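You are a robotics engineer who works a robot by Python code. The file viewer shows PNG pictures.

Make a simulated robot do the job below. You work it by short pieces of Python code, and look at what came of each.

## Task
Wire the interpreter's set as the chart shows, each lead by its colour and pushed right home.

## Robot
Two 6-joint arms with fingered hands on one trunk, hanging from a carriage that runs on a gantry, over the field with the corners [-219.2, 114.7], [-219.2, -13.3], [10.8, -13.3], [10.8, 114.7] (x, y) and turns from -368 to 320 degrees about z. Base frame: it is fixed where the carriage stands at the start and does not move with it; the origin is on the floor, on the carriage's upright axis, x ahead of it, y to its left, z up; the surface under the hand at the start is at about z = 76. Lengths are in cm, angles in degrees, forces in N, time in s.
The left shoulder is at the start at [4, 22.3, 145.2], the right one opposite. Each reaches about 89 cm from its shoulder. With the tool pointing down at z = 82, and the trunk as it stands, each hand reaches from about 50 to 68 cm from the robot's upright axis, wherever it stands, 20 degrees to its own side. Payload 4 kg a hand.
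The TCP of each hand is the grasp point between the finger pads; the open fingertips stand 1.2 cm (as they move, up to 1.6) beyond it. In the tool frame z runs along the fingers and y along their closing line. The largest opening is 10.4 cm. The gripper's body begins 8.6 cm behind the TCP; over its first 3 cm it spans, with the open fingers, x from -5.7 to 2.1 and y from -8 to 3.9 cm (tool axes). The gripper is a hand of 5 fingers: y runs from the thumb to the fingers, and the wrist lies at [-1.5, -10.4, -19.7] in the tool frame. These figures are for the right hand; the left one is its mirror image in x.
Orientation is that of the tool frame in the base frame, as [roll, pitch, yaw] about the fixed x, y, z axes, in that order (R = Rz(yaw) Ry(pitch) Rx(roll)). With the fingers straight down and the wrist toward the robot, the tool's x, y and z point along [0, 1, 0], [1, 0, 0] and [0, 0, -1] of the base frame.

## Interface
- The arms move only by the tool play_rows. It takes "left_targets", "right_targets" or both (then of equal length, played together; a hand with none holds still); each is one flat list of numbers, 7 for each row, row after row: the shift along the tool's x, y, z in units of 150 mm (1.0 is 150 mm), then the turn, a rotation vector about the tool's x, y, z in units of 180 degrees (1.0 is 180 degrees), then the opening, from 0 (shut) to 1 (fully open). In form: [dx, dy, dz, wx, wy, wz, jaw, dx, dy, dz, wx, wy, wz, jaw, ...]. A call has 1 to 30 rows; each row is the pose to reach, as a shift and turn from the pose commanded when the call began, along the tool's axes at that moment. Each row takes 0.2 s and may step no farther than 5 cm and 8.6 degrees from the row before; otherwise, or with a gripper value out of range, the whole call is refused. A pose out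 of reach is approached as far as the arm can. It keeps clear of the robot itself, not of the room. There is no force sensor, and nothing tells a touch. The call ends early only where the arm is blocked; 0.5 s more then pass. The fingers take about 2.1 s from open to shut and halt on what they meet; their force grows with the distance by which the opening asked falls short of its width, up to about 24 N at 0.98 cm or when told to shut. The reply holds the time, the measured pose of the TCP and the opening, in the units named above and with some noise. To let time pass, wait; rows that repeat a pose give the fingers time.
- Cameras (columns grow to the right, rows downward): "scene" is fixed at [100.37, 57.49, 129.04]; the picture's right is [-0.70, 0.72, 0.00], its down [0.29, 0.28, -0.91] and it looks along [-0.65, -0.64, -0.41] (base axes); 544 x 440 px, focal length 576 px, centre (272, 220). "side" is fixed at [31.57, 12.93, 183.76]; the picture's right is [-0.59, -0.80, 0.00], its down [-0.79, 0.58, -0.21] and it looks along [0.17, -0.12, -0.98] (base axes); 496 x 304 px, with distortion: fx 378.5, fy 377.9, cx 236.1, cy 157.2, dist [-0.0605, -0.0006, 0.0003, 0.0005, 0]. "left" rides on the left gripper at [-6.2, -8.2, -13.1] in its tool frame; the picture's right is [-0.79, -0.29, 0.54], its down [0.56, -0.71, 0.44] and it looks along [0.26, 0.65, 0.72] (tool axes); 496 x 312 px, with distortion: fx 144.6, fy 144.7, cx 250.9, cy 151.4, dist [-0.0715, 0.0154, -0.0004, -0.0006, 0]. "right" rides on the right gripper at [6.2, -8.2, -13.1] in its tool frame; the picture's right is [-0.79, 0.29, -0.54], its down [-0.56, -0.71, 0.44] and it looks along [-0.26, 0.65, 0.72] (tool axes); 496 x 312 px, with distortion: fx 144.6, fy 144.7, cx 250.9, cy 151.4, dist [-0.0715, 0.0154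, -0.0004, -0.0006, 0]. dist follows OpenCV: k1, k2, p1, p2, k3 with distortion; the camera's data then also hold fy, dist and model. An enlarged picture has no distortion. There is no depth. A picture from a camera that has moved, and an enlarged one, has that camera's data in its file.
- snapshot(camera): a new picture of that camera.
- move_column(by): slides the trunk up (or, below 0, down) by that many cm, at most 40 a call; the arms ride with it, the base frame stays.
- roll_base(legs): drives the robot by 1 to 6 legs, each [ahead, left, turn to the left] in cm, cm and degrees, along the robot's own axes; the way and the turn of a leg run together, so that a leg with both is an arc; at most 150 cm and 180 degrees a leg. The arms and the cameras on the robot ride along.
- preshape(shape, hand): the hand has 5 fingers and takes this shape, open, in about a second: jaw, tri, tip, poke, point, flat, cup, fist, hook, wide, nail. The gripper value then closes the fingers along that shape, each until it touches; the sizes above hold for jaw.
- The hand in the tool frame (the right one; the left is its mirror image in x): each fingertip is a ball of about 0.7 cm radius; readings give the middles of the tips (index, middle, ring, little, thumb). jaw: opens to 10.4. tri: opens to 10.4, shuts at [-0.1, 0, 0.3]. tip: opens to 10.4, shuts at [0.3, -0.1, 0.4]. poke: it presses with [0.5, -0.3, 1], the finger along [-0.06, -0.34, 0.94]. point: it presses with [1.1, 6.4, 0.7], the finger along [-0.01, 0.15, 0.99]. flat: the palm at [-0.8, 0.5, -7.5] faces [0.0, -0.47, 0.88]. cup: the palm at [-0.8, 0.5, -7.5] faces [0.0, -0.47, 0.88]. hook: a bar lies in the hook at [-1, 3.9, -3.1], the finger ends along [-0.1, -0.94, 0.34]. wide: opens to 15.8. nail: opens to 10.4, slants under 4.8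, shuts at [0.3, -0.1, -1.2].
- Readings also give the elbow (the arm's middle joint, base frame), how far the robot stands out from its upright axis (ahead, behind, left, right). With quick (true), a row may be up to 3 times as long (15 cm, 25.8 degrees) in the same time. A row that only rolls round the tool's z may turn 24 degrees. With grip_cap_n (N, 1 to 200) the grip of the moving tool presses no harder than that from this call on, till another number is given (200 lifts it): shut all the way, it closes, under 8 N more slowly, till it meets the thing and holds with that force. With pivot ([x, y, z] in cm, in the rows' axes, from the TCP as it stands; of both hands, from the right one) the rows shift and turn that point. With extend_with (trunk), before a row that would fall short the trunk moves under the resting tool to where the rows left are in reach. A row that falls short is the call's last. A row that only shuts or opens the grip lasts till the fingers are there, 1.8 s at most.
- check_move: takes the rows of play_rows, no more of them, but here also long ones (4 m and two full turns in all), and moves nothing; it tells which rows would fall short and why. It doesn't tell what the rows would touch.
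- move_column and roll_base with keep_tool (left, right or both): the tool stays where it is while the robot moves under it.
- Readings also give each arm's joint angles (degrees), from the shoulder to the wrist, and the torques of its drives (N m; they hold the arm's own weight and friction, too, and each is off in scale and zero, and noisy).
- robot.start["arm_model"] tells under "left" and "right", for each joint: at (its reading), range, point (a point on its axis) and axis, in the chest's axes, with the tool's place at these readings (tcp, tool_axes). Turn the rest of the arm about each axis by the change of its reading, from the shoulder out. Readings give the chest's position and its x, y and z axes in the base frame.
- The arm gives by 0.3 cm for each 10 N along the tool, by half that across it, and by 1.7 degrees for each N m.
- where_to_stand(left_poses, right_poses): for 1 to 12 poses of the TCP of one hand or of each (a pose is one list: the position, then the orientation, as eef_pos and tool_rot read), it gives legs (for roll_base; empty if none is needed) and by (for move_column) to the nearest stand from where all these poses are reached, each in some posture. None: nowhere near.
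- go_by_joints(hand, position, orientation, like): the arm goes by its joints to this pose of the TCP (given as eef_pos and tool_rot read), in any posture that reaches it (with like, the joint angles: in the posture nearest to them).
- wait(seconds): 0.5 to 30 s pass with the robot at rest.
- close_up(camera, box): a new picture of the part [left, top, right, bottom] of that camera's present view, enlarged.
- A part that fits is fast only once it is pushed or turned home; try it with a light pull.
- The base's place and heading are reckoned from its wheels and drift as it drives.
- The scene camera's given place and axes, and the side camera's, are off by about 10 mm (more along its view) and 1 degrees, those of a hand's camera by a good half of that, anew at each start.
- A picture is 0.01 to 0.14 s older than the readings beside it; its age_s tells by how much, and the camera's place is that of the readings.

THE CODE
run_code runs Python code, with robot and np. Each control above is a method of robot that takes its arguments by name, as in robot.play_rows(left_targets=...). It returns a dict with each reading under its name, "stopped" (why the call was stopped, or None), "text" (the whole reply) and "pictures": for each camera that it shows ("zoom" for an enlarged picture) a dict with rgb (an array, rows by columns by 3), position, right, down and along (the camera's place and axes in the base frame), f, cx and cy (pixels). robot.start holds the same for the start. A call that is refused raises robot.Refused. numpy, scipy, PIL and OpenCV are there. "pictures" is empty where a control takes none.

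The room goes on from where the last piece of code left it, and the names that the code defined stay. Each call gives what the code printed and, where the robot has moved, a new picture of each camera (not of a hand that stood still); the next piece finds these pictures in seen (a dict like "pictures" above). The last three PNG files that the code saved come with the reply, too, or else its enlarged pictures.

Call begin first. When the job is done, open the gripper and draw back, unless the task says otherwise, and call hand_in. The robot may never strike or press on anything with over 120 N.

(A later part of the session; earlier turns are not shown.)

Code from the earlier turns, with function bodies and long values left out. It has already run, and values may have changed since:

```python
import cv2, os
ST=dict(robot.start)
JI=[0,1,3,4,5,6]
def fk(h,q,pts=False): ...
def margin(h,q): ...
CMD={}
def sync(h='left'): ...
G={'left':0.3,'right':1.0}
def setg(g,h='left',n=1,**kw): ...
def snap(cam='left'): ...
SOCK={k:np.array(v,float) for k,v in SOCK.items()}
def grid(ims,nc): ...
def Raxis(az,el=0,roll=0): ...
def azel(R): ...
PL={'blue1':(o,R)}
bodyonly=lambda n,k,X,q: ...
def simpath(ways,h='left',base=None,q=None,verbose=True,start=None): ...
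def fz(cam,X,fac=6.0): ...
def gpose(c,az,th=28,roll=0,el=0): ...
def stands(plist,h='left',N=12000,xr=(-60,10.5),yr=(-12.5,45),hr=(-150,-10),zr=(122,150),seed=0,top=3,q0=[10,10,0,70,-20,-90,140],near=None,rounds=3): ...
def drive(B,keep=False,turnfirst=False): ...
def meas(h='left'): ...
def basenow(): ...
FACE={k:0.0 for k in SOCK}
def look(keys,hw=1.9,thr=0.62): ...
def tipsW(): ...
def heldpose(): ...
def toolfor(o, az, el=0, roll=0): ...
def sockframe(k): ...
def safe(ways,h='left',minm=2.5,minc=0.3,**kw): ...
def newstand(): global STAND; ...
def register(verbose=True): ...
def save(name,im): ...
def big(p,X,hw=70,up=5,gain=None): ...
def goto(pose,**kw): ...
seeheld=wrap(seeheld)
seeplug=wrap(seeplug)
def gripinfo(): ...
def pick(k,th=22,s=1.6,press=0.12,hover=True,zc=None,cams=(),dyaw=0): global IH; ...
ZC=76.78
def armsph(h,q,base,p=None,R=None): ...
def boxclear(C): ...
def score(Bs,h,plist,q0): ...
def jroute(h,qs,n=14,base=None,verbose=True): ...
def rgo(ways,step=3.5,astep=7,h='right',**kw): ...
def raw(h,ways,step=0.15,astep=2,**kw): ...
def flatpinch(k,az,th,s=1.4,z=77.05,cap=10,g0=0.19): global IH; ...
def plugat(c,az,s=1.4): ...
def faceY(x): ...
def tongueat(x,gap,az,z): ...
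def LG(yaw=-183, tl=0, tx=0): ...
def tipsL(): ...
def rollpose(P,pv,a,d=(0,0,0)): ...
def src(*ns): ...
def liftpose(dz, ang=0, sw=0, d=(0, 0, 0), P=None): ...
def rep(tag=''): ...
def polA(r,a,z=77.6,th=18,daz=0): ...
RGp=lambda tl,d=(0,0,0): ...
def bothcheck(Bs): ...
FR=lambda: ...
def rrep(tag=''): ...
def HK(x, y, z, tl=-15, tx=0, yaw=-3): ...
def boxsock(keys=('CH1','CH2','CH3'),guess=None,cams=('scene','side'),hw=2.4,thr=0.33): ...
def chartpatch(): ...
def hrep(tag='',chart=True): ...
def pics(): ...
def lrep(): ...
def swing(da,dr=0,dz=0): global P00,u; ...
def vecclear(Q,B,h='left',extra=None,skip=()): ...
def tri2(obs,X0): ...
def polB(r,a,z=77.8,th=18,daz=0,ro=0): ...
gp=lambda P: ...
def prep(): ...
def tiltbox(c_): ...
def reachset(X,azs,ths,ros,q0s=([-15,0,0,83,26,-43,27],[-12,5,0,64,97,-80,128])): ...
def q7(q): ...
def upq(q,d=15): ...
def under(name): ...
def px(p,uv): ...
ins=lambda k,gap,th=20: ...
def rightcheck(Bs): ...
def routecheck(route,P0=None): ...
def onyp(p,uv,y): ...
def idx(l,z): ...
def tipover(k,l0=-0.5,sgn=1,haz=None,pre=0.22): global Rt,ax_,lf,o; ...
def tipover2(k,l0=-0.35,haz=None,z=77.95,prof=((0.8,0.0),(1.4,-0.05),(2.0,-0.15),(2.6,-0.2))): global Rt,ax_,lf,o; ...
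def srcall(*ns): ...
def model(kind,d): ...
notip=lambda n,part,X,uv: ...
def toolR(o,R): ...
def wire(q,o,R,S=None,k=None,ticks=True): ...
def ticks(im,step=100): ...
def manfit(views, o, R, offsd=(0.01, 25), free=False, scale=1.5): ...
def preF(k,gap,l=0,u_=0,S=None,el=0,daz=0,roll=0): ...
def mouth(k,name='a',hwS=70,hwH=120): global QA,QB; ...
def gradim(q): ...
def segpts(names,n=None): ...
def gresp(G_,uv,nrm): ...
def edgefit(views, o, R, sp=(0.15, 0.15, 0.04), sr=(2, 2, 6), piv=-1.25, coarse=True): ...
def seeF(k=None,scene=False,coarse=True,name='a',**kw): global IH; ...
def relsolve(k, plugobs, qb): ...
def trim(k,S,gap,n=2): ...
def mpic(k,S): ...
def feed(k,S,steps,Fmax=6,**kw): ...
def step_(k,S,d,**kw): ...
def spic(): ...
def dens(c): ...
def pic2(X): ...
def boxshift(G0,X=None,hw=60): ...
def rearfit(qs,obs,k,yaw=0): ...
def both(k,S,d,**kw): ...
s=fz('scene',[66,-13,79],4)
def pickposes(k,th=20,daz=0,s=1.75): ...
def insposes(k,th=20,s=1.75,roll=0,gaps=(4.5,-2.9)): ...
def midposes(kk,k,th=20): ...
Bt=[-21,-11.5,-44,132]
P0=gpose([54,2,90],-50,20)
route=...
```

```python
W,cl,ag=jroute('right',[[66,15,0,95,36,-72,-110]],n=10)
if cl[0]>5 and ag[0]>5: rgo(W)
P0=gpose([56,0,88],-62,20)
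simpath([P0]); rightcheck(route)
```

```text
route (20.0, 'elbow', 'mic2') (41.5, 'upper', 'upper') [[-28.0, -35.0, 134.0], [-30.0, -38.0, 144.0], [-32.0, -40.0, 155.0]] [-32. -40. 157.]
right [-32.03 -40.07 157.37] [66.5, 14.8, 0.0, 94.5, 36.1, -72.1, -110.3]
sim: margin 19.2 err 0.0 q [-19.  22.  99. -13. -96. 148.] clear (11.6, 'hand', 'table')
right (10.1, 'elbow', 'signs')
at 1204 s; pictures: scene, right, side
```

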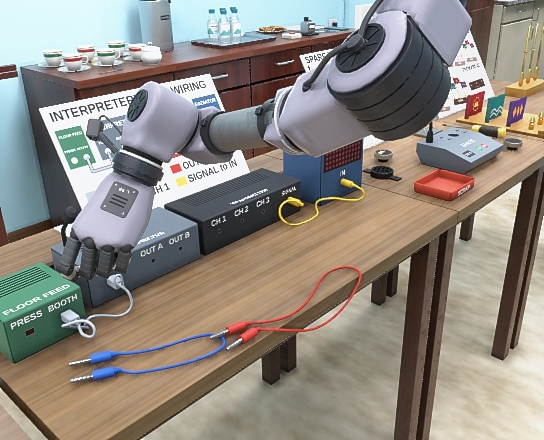

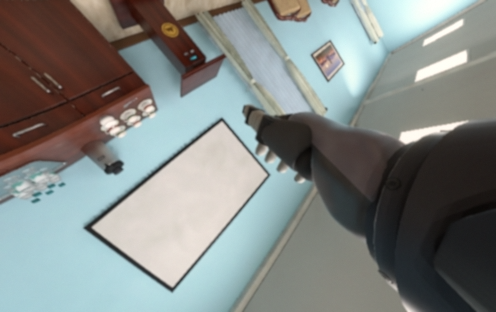

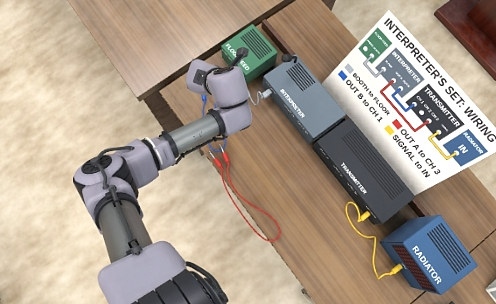

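```python
safe([P0]); print(routecheck(route))
for B in route[:-1]:
    drive(B,keep=True)
print(ST['left_joint angles'],meas()[0])
```

```text
sim: margin 19.2 err 0.0 q [-19.  22.  99. -13. -96. 148.] clear (11.6, 'hand', 'table')
(np.float64(0.0), [[-52, 47, 107, 4, -77, 172], [-22, 27, 99, -13, -83, 137], [-49, 54, 97, 4, -61, 161], [-15, 32, 89, -8, -69, 121], [-25, 50, 76, 9, -47, 126], [7, 31, 65, -3, -53, 96], [2, 39, 84, 6, -68, 96]])
basecheck (11.6, 'hand', 'table') -0.3873282970881864
Traceback (most recent call last):
  File "code335", line 3, in <module>
    drive(B,keep=True)
    ~~~~~^^^^^^^^^^^^^
  File "code31", line 32, in drive
    if c<0.8 or mm<2: raise Abort('drive')
                      ^^^^^^^^^^^^^^^^^^^^
Abort: drive
at 1206 s; pictures: scene, left, side
```

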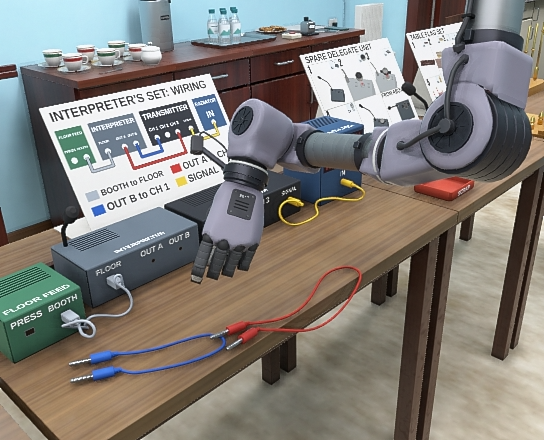

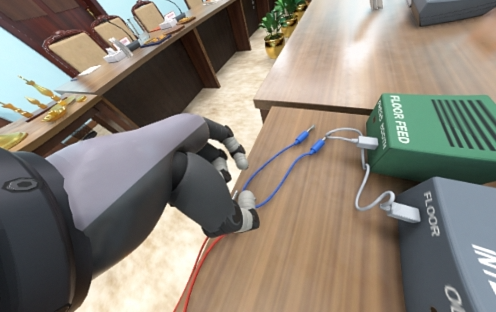

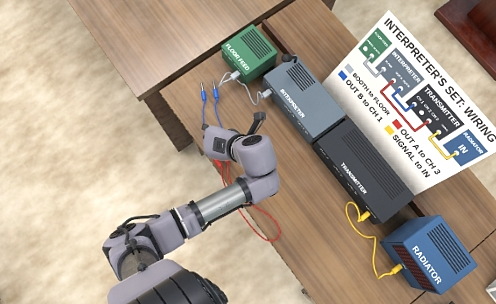

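```python
route=[[6.1,30.1,-84,141.2],[-3,16,-84,141.2],[-3,16,-68,141.2],[-12,2,-68,141.2],[-12,2,-52,141.2],[-21,-11.5,-52,141.2],[-21,-11.5,-44,141.2],Bt]
m,Q=routecheck(route); print(m,Q); c=rightcheck(route)
if m>8 and c>5:
    for B in route[:-1]: drive(B,keep=True)
print(ST['left_joint angles'],meas()[0])
```

```text
19.6 [[-7, 11, 92, -27, -92, 134], [-33, 35, 103, -5, -83, 150], [-9, 16, 93, -22, -81, 123], [-30, 42, 94, -1, -67, 138], [-3, 22, 83, -15, -68, 109], [-7, 40, 71, 4, -52, 108], [7, 31, 65, -3, -53, 96], [2, 39, 84, 6, -68, 96]]
right (10.0, 'elbow', 'signs')
basecheck (11.6, 'hand', 'table') 19.220960932651437
base [  6.11  30.17 -83.97 141.16]
basecheck (11.5, 'hand', 'table') 21.033515880547665
base [ -3.02  16.19 -83.97 141.05]
basecheck (11.5, 'hand', 'table') 21.293251373354906
base [ -3.03  16.22 -67.83 141.05]
basecheck (11.4, 'hand', 'table') 26.66852353263522
base [-11.94   1.86 -67.83 141.  ]
basecheck (11.5, 'hand', 'table') 32.05949069389128
base [-11.92   1.9  -51.91 141.  ]
basecheck (11.4, 'hand', 'table') 32.31365826449284
base [-21.13 -11.67 -51.95 141.1 ]
basecheck (11.4, 'hand', 'table') 40.724800095768785
base [-21.13 -11.69 -44.04 141.1 ]
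[7.9, 31.0, 0.0, 63.9, -1.7, -53.0, 94.9] [56.22  0.12 86.66]
at 1227 s; pictures: scene, right, side
```

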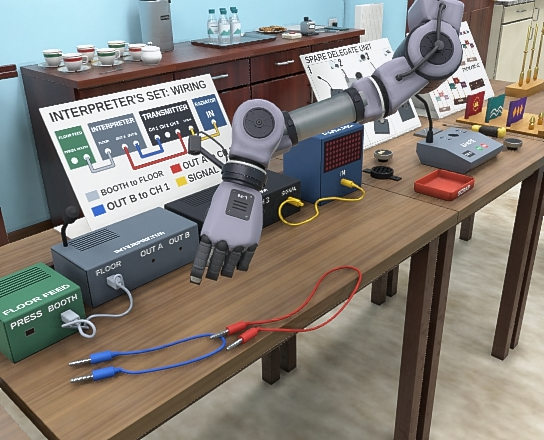

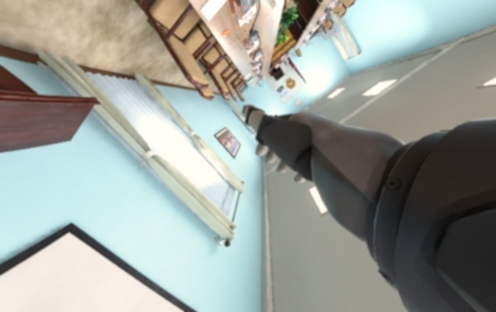

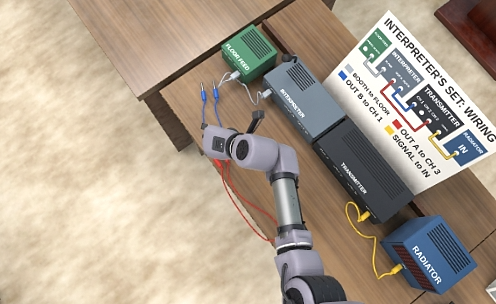

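```python
b=np.array(basenow()); Bs=np.array([[b[0],b[1],b[2],z] for z in (130,132,134,136,138)])
sc,Qs=score(Bs,'left',pickposes('red2')[::-1]+midposes('red2','OUTA')+insposes('OUTA'),ST['left_joint angles']); print(sc,np.round(Qs[0][:,JI]))
sc,Qs=score(Bs,'left',pickposes('red1')[::-1],ST['left_joint angles']); print(sc)
drive([b[0],b[1],b[2],133],keep=True); newstand(); DET=[]
for c,az in (([54,-4,86],-80),([48,-6,84],-90),([62,-3,86],-85)):
    safe([gpose(c,az,20)]); look(['PRESS','OUTA','OUTB'])
register(); sync('left'); save('a',grid([cv2.resize(d,(200,200)) for d in DET],5))
```

```text
[21.07 24.96 20.64  8.01 -8.66] [[ 21.  25.  48. -12. -86. 145.]
 [ 24.  24.  41. -14. -81. 146.]
 [ 27.  23.  32. -16. -75. 148.]
 [ 33.  22.  17. -19. -66. 151.]
 [ 35.  21.  10. -21. -61. 153.]]
[ 16.1   16.49  14.31 -78.67  -1.96]
basecheck (11.6, 'hand', 'table') 40.990110048872225
basecheck (11.6, 'hand', 'table') 40.990110048872225
base [-21.12 -11.74 -44.03 133.14]
sim: margin 46.3 err 0.0 q [  1.  36.  83.  10. -57.  80.] clear (9.6, 'hand', 'table')
PRESS 0.43 OUTA 0.91 OUTB 0.88 
sim: margin 44.5 err 0.0 q [ -8.  35.  92.  10. -53.  75.] clear (7.6, 'hand', 'table')
PRESS 0.35 OUTA 0.92 OUTB 0.91 
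sim: margin 45.7 err 0.01 q [ 18.  37.  59.  19. -48.  59.] clear (8.0, 'hand', 'table')
PRESS 0.72 OUTA 0.84 
W [-0.    0.11  0.14 -0.08] rms px 2.9679410196362346 n 6
at 1233 s; pictures: scene, right, left, side, a.png
```

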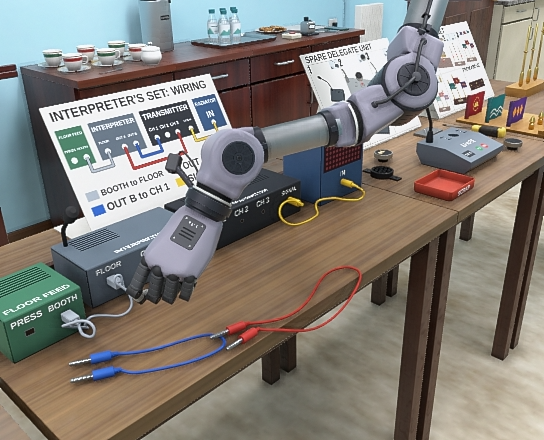

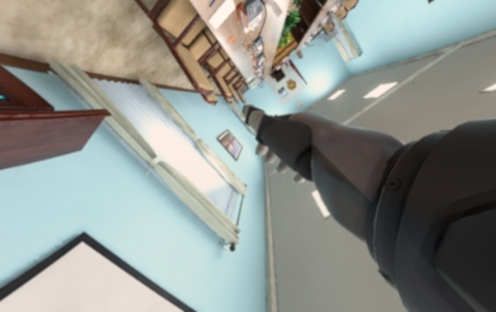

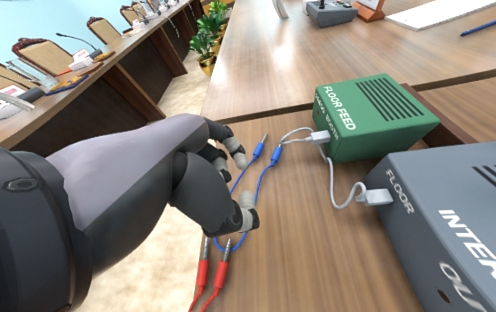

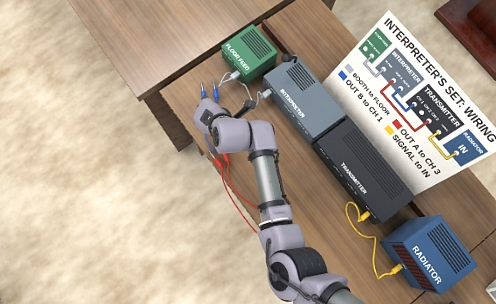

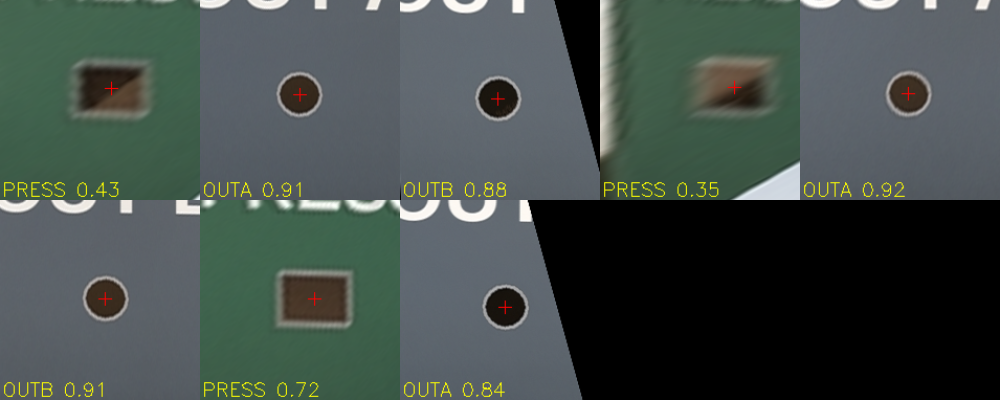

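```python
kk='red2'; print(ZC,G['left'],ST['left_finger_gap'],ST['left_fingertips'])
o,R=PL[kk]; c=o-1.75*R[:,0]; az=azel(R)[0]
safe([gpose([55,2,85],-45,20),gpose(c+[0,0,5],az,20)])
goto(gpose(c+[0,0,2.6]-1.0*R[:,0],az,20),minc=-0.5)
ims=seeplug(kk,['scene'],keep=bodyonly,offs=3.,sp=(.5,.5,.1),sr=(1,1,8)); save('a',grid(ims,2)); print(tipsW())
```

```text
76.78 0.25 2.62 [[-0.72, 1.92, -1.15], [0.98, -0.44, -4.71], [2.58, -0.68, -5.51], [4.21, -0.95, -6.21], [-0.01, -2.18, -1.29]]
sim: margin 25.5 err 0.0 q [ 20.  26.  54. -11. -89. 144.] clear (5.3, 'hand', 'table')
sim: margin 25.9 err 0.0 q [ 19.  25.  51. -12. -86. 146.] clear (2.9, 'hand', 'table')
sim: margin 25.9 err 0.0 q [ 19.  25.  50. -12. -86. 146.] clear (2.9, 'hand', 'table')
fit score 86 [66, 47] | red2 [54.25  5.58 76.86] (0.3, 1.3) moved [-0.03  0.27  0.04]
[[51.53  7.21 79.22]
 [51.84  3.07 79.38]]
at 1237 s; pictures: scene, left, side, a.png
```

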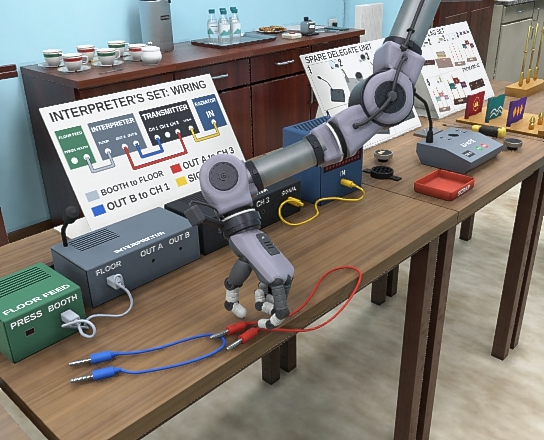

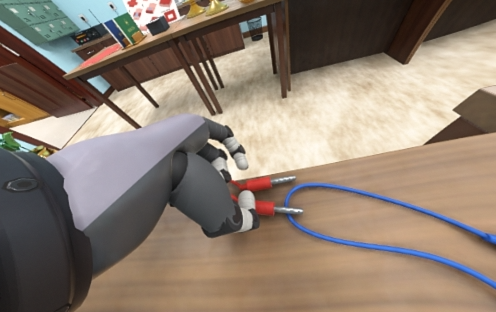

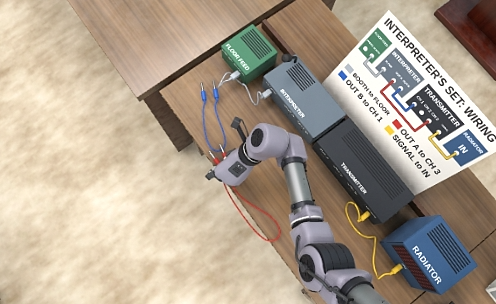

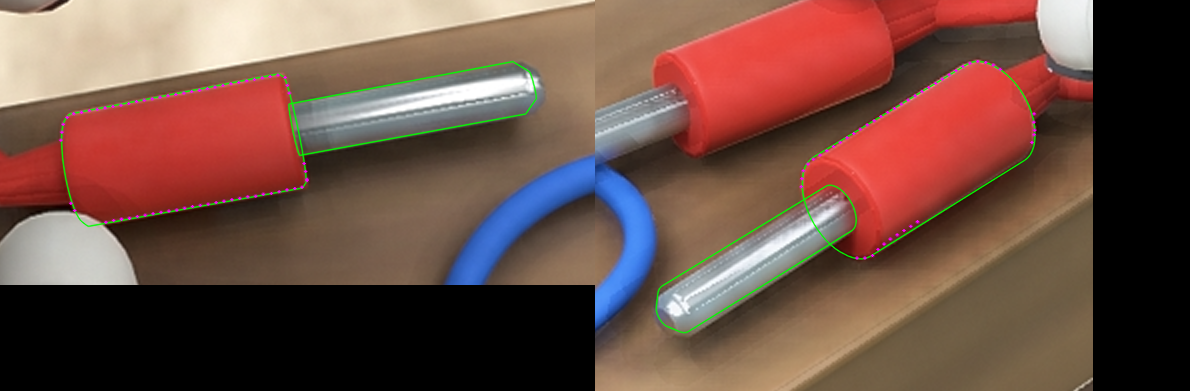

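```python
_gp0=gpose
def pick2(k,roll=0,lat=0,**kw):
    global gpose
    L=PL[k][1][:,1]*lat
    gpose=lambda c,az,th=28,r=0,el=0:_gp0(np.array(c)+L,az,th,roll,el)
    try: return pick(k,**kw)
    finally: gpose=_gp0
ims=pick2(kk,roll=3,lat=-0.12,th=20,s=1.75,press=0.12,hover=False); save('a',grid(ims,2))
s=fz('scene',PL[kk][0],6); save('b',s['rgb'])
```

```text
sim: margin 24.2 err 0.01 q [ 26.  23.  35. -18. -79. 148.] clear (1.0, 'hand', 'table')
sim: margin 23.8 err 0.0 q [ 26.  22.  34. -18. -78. 148.] clear (0.8, 'hand', 'table')
0.25 lag 0.93 tips z [77.92 78.11] [7.19, 1.03, -0.67, 1.94, 2.46, 1.41, -0.5]
sim: margin 23.6 err 0.0 q [ 26.  22.  34. -19. -78. 148.] clear (0.6, 'hand', 'table')
SHORT 1.43 1.3 clock: 1240.3
left_eef_pos: [53.41, 5.52, 76.57]
left_tool_rot: [-177.9, 20.7, -165.4]
left_finger_gap: 2.97
left_shape: nail
left_fingertips: [[-0.72, 1.92, -1.15], [0.98, -0.44, -4.71], [2.58, -0.68, -5.51], [4.21, -0.95, -6.21], [-0.07, -2.12, -1.37]]
left_joint angles: [25.4, 23.4, 0.0, 37.6, -16.7, -79.4, 147.1]
left_joint torques: [6.74, -1.44, -0.03, 0.79, 3.18, 1.34, -0.6]
left_elbow: [18.
Traceback (most recent call last):
  File "code339", line 8, in <module>
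    ims=pick2(kk,roll=3,lat=-0.12,th=20,s=1.75,press=0.12,hover=False); save('a',grid(ims,2))
  File "code339", line 6, in pick2
    try: return pick(k,**kw)
                ~~~~^^^^^^^^
  File "code68", line 15, in pick
    safe([gpose(c+[0,0,dz_],az(),th)],step=0.4,minc=-2); snap(); p,R=meas(); lag=(p-CMD['left'][0])[2]
    ~~~~^^^^^^^^^^^^^^^^^^^^^^^^^^^^^^^^^^^^^^^^^^^^^^^
  File "code51", line 7, in safe
    if not path(ways,h,**kw): raise Abort('short')
                              ^^^^^^^^^^^^^^^^^^^^
Abort: short
at 1240 s; pictures: scene, left, side
```

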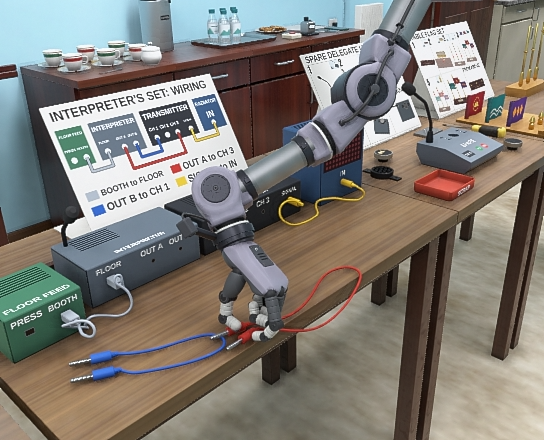

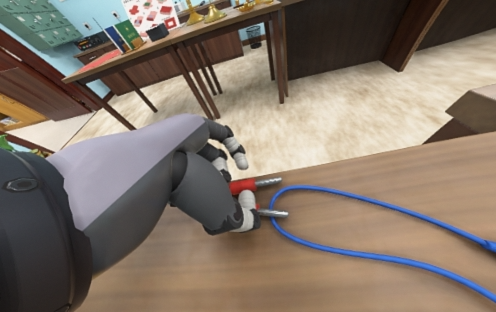

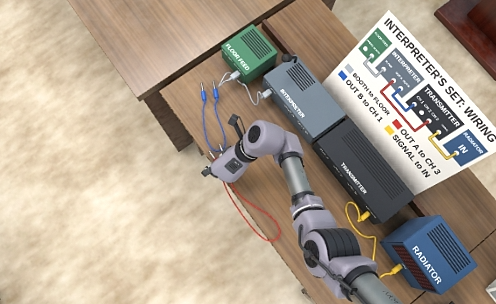

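```python
s=fz('scene',[53,3.5,77.5],6); save('b',big(s,[53,3.5,78],200,2.5)['rgb'])
p,R=CMD['left']; raw('left',[(p+[0,0,3.5],R)],step=1.0); snap(); sync('left')
ims=seeplug('red2',['scene'],keep=bodyonly,offs=3.,sp=(.5,.5,.1),sr=(1,1,8)); print(PL['red1'][0]); s=fz('scene',[53,3.5,77.5],6); save('a',grid(ims+[s['rgb']],2))
```

```text
fit score 73 [48, 44] | red2 [54.23  5.39 76.82] (0.7, 0.9) moved [-0.02 -0.19 -0.04]
[54.38  1.44 76.92]
at 1242 s; pictures: scene, left, side, b.png, a.png
```

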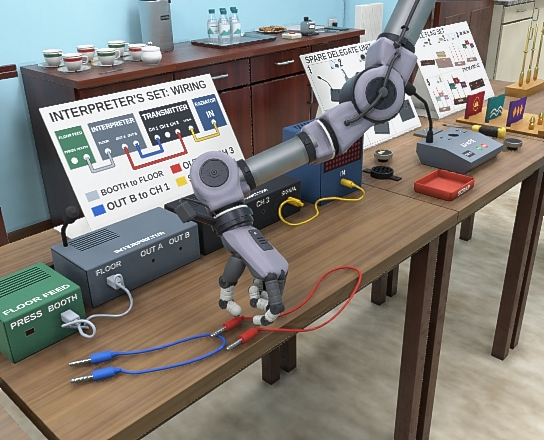

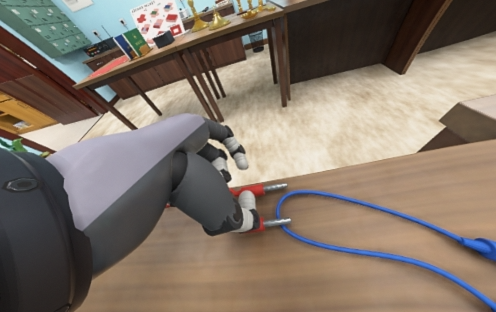

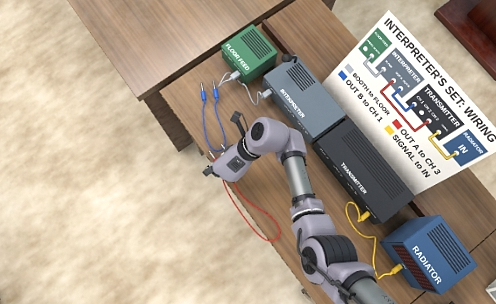

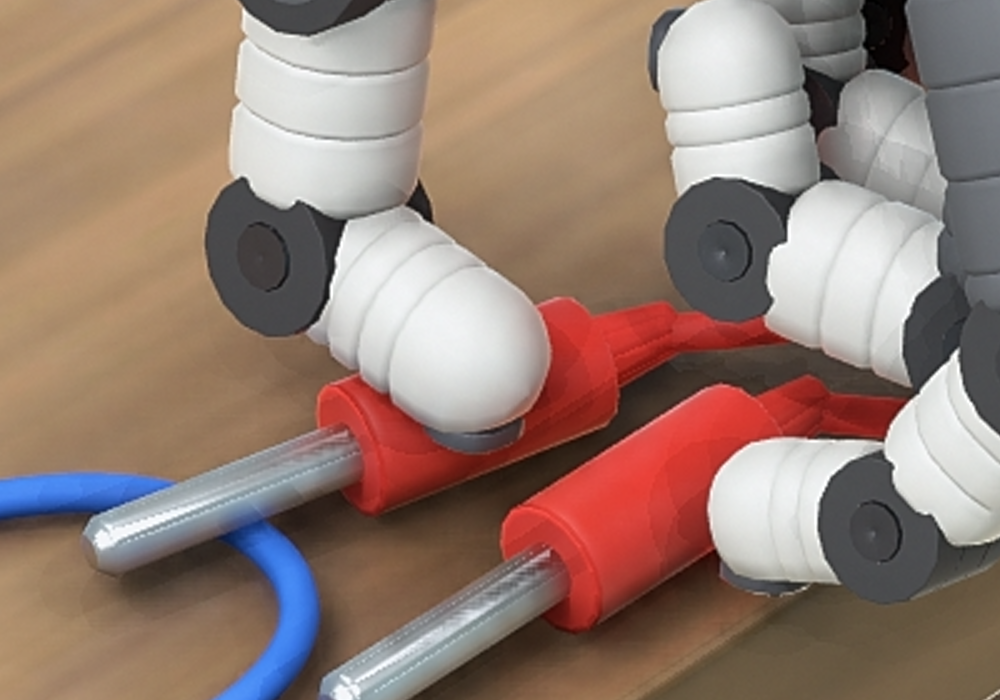

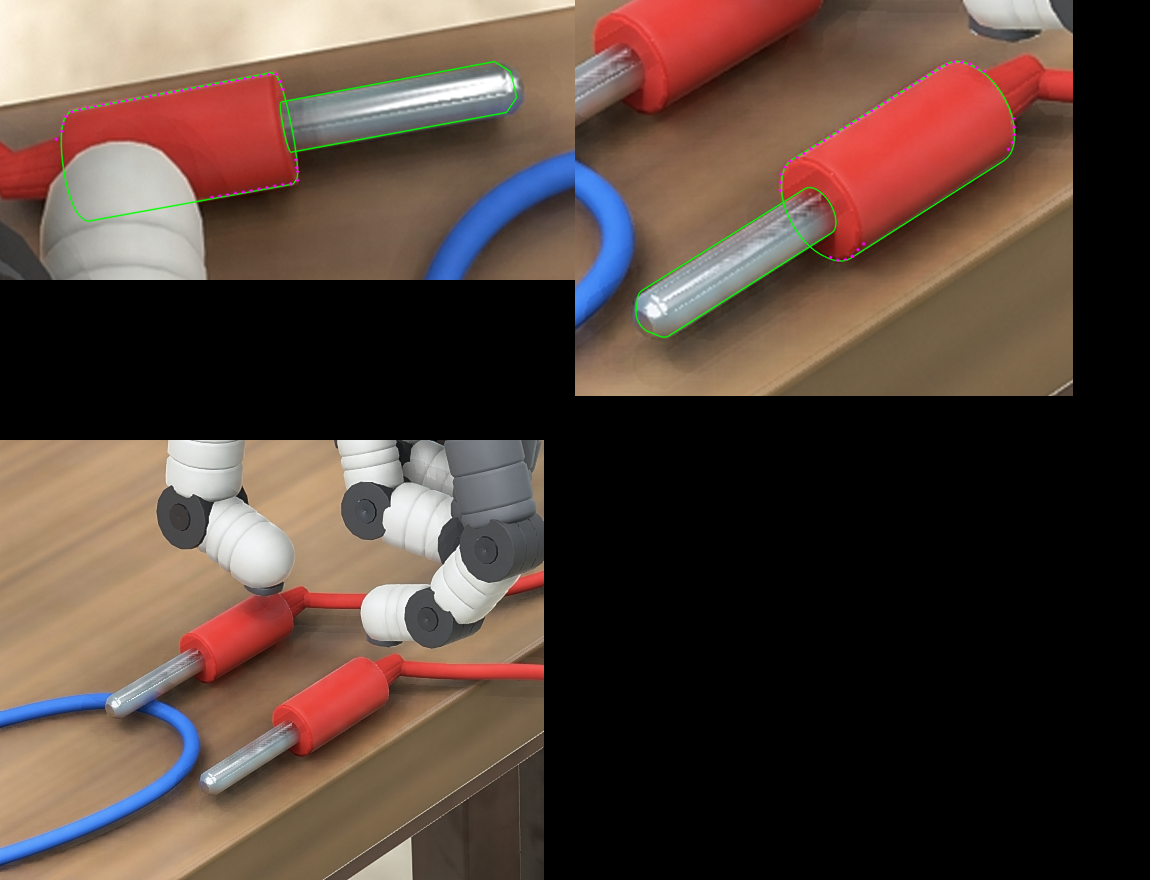

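```python
p,R=CMD['left']; safe([(p+[0,0,3],R)],step=1.5)
setg(0.8,n=2,grip_cap_n=200); snap(); print(ST['left_fingertips'],tipsW())
PL['red1']=(np.array([54.3,1.2,76.85]),Raxis(-8))
ims=seeplug('red1',['scene'],keep=bodyonly,offs=3.,sp=(.6,.6,.1),sr=(1,2,10)); s=fz('scene',[53,3.5,81],5); save('a',grid(ims+[s['rgb']],2))
```

```text
sim: margin 22.3 err 0.0 q [ 20.  26.  55. -14. -93. 143.] clear (7.1, 'hand', 'table')
[[-1.09, 4.81, 0.34], [0.98, -0.44, -4.71], [2.58, -0.68, -5.51], [4.21, -0.95, -6.21], [-0.07, -4.86, 0.31]] [[52.61 10.18 81.96]
 [54.01  0.56 81.76]]
fit score 34 [0, 41] | red1 [53.72  1.34 76.84] (-0.6, -0.0) moved [-0.58  0.14 -0.01]
at 1244 s; pictures: scene, left, side, a.png
```

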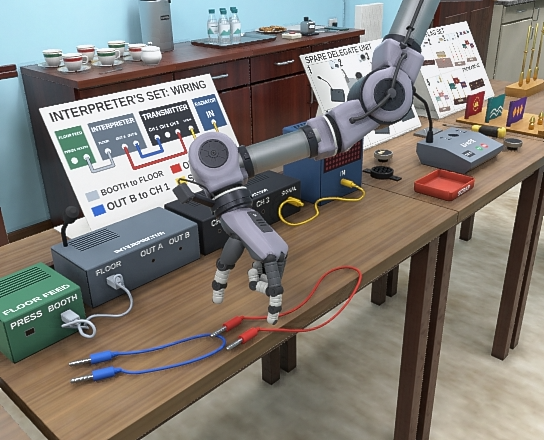

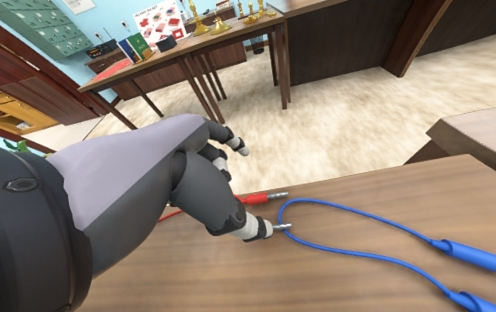

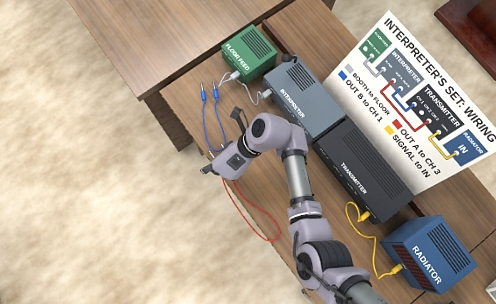

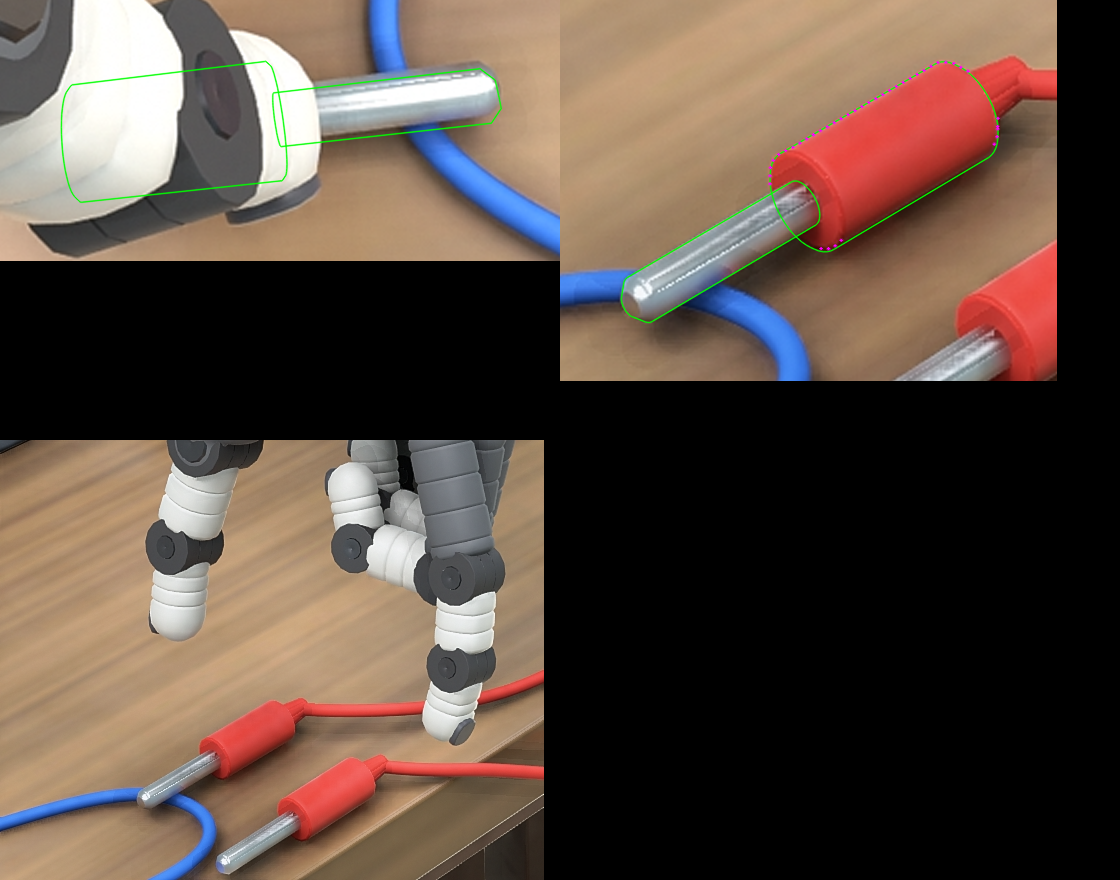

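```python
R=gpose([0,0,0],0,15,roll=2)[1]; tt=np.array(ST['left_fingertips'][4]); ti=np.array(ST['left_fingertips'][0])
TH=lambda X:(np.array(X,float)-R@tt,R)
print('index rel',R@(ti-tt))
goto(TH([52.9,3.45,79.5])); s=fz('scene',[53,3.5,78],6); i1=s['rgb']; print(tipsW())
safe([TH([52.9,3.45,77.15])],step=0.6,minc=-1); snap(); print(tipsW(),meas()[0]-CMD['left'][0]); i2=fz('scene',[53,3.5,78],6)['rgb']
save('a',grid([i1,i2],2))
```

```text
index rel [-1.35  9.63  0.15]
sim: margin 23.1 err 0.0 q [ 19.  28.  52.  -9. -91. 140.] clear (5.9, 'hand', 'table')
sim: margin 24.0 err 0.0 q [ 19.  28.  52.  -9. -91. 140.] clear (5.9, 'hand', 'table')
[[51.57 12.89 79.65]
 [52.95  3.27 79.54]]
sim: margin 29.3 err 0.0 q [ 21.  26.  45. -11. -86. 141.] clear (3.9, 'hand', 'table')
[[51.46 12.98 77.34]
 [52.86  3.36 77.24]] [-0.07 -0.1   0.07]
at 1247 s; pictures: scene, left, side, a.png
```

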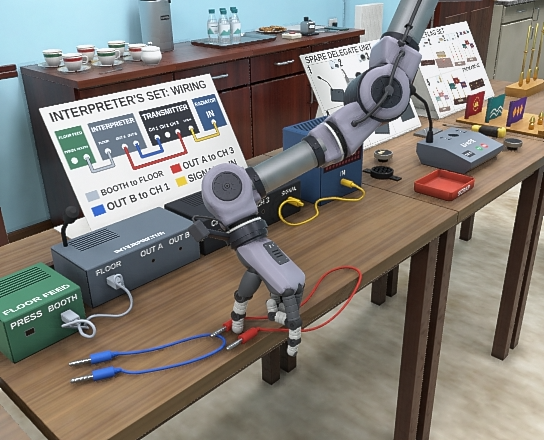

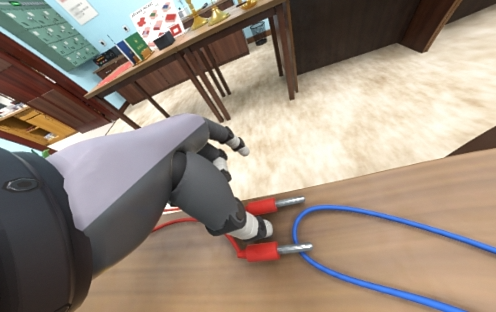

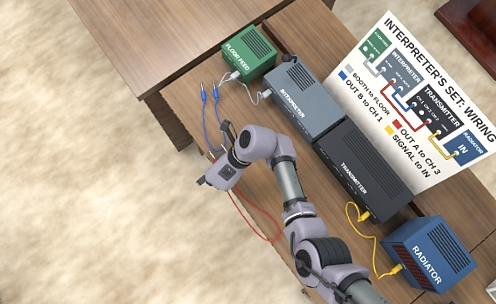

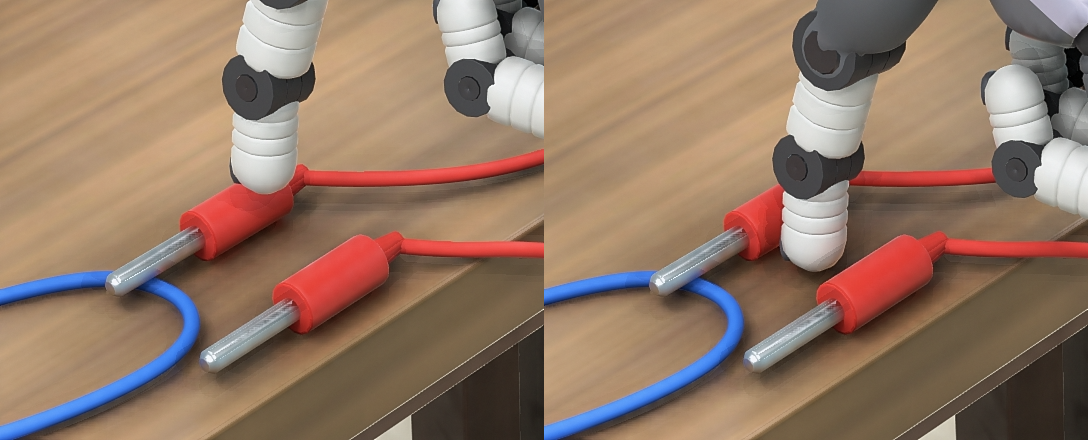

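```python
safe([TH([52.8,1.2,77.1])],step=0.4,minc=-1); snap(); i1=fz('scene',[53,2,78],6)['rgb']
safe([TH([52.6,-0.9,77.1])],step=0.4,minc=-1); snap(); i2=fz('scene',[53,2,78],6)['rgb']
safe([TH([52.6,-0.5,77.3]),TH([52.6,-0.3,81.5])],step=1,minc=-1); snap(); i3=fz('scene',[53,2,78],6)['rgb']
save('a',grid([i1,i2,i3],3))
```

```text
sim: margin 28.8 err 0.0 q [ 23.  24.  43. -13. -86. 142.] clear (2.9, 'hand', 'table')
sim: margin 28.2 err 0.0 q [ 25.  22.  42. -15. -87. 143.] clear (2.9, 'hand', 'table')
sim: margin 18.6 err 0.01 q [ 21.  25.  56. -11. -96. 140.] clear (3.1, 'hand', 'table')
at 1251 s; pictures: scene, left, side, a.png
```

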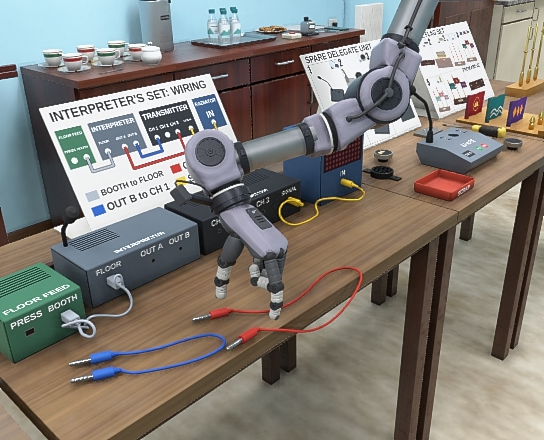

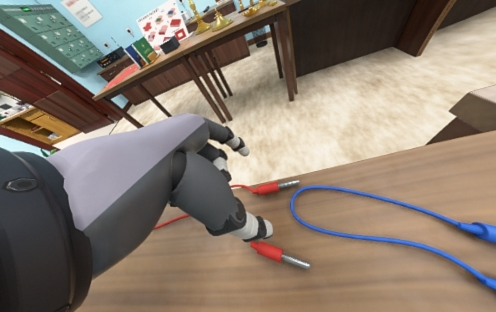

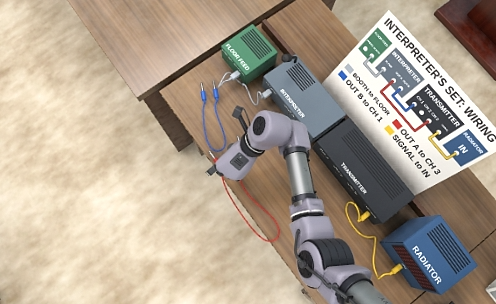

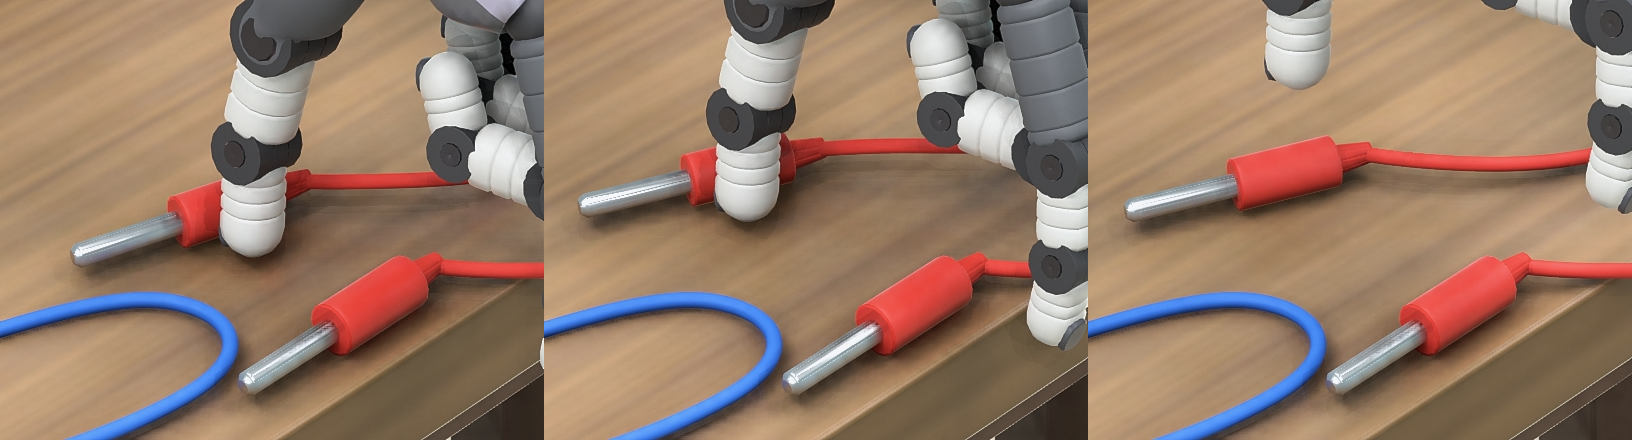

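```python
setg(0.25,n=2,grip_cap_n=200)
o,R=PL[kk]; c=o-1.75*R[:,0]; az=azel(R)[0]
goto(gpose(c+[0,0,2.6]-1.0*R[:,0],az,20),minc=-0.5)
ims0=seeplug(kk,['scene'],keep=bodyonly,offs=3.,sp=(.5,.5,.1),sr=(1,1,8))
ims=pick2(kk,roll=2,lat=-0.12,th=20,s=1.75,press=0.12,hover=False); 
s=fz('scene',PL[kk][0],6); save('a',grid(ims+[s['rgb']],2))
```

```text
sim: margin 23.3 err 0.0 q [ 19.  25.  52. -12. -87. 146.] clear (3.0, 'hand', 'table')
sim: margin 25.8 err 0.0 q [ 19.  25.  52. -12. -87. 146.] clear (3.0, 'hand', 'table')
fit score 79 [62, 43] | red2 [54.21  5.57 76.79] (0.7, 1.0) moved [-0.03  0.18 -0.03]
sim: margin 24.2 err 0.01 q [ 25.  23.  37. -17. -79. 148.] clear (1.0, 'hand', 'table')
sim: margin 24.0 err 0.0 q [ 25.  23.  36. -17. -79. 148.] clear (0.7, 'hand', 'table')
0.25 lag -0.02 tips z [77.03 76.95] [13.54, 11.38, -0.5, 4.64, -1.83, -0.23, -0.07]
sim: margin 23.9 err 0.0 q [ 26.  23.  35. -17. -78. 148.] clear (0.6, 'hand', 'table')
0.1 lag 0.02 tips z [76.92 76.83] [13.19, 10.67, -0.36, 4.63, -1.64, -0.25, -0.11]
sim: margin 23.7 err 0.0 q [ 26.  23.  35. -17. -78. 148.] clear (0.4, 'hand', 'table')
-0.05 lag 0.11 tips z [76.86 76.97] [11.75, 10.8, -0.2, 3.8, -1.01, -0.24, -0.23]
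0.99 [[-0.71, 0.93, -1.2], [1.02, -0.36, -5.48], [2.78, -0.61, -6.28], [4.17, -1.02, -6.67], [-0.17, -1.52, -1.46]] [76.94 77.07]
sim: margin 24.6 err 0.0 q [ 24.  23.  39. -16. -81. 147.] clear (1.4, 'hand', 'table')
fit score 87 [104] | held [53.99  5.28 77.61] (-2.2, 0.2) change [-0.22 -0.26 -0.07] in tool [-1.59 -0.58 -0.59] [-0.9  -0.28  0.33] sd [0.01 0.02 0.05 0.   1.63 0.83] offs []
gap 0.93 tip dist 2.59 s -1.42 -1.43 radial 1.19 1.43 tips above axis 0.19 lean 19.5
at 1261 s; pictures: scene, left, side, a.png
```

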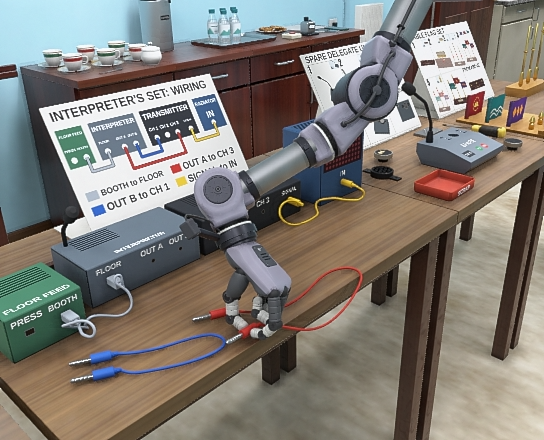

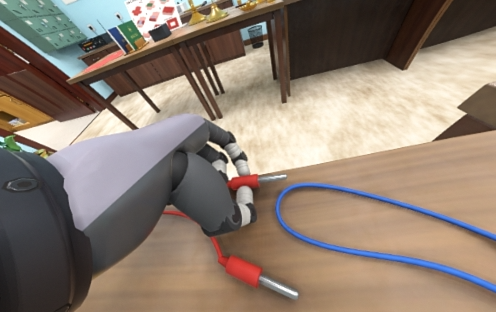

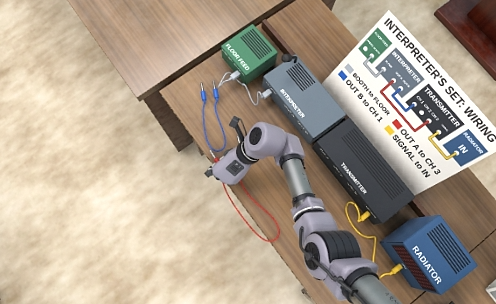

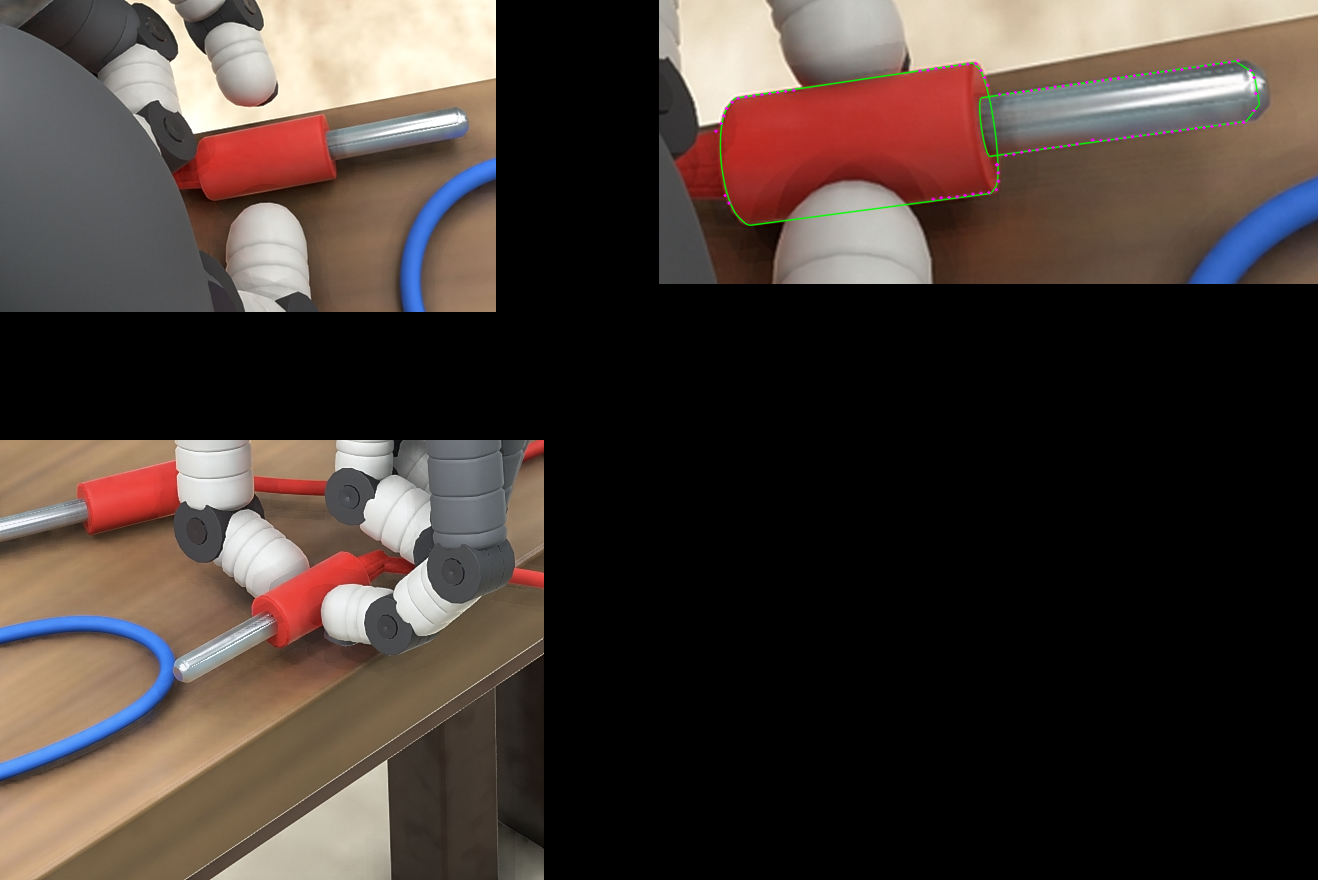

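```python
p,R=CMD['left']; safe([(p+[0,-1.5,0.3],R)],step=0.5,minc=-1); setg(0,n=3,grip_cap_n=12); ims=seeheld('red',['scene']); gripinfo()
o,Rp=heldpose()
safe([toolfor(o+[0,0,4],0),toolfor([55,-2,84],-30),toolfor([53,-8,83],-60)],step=1.5,astep=5); ims+=seeheld('red',['scene']); gripinfo(); save('a',grid(ims,2))
```

```text
sim: margin 24.3 err 0.0 q [ 25.  22.  39. -17. -81. 148.] clear (1.7, 'hand', 'table')
fit score 139 [97, 80] | held [53.85  3.85 77.88] (-2.7, 0.1) change [ 0.06 -0.01  0.05] in tool [-1.66 -0.62 -0.62] [-0.9  -0.29  0.34] sd [0.01 0.02 0.05 0.   0.12 0.1 ] offs [-7.66 -0.12]
gap 0.78 tip dist 2.59 s -1.49 -1.33 radial 1.22 1.38 tips above axis 0.14 lean 19.6
sim: margin 23.2 err 0.0 q [  8.  23.  76. -12. -68. 101.] clear (3.7, 'hand', 'table')
fit score 138 [103, 60] | held [53.   -7.88 83.09] (-59.3, 1.0) change [-0.02  0.06 -0.07] in tool [-1.64 -0.55 -0.56] [-0.91 -0.28  0.32] sd [0.01 0.02 0.04 0.   0.25 0.15] offs [-3.83 -1.06]
gap 0.77 tip dist 2.59 s -1.45 -1.32 radial 1.18 1.44 tips above axis 0.23 lean 18.5
at 1266 s; pictures: scene, left, side, a.png
```

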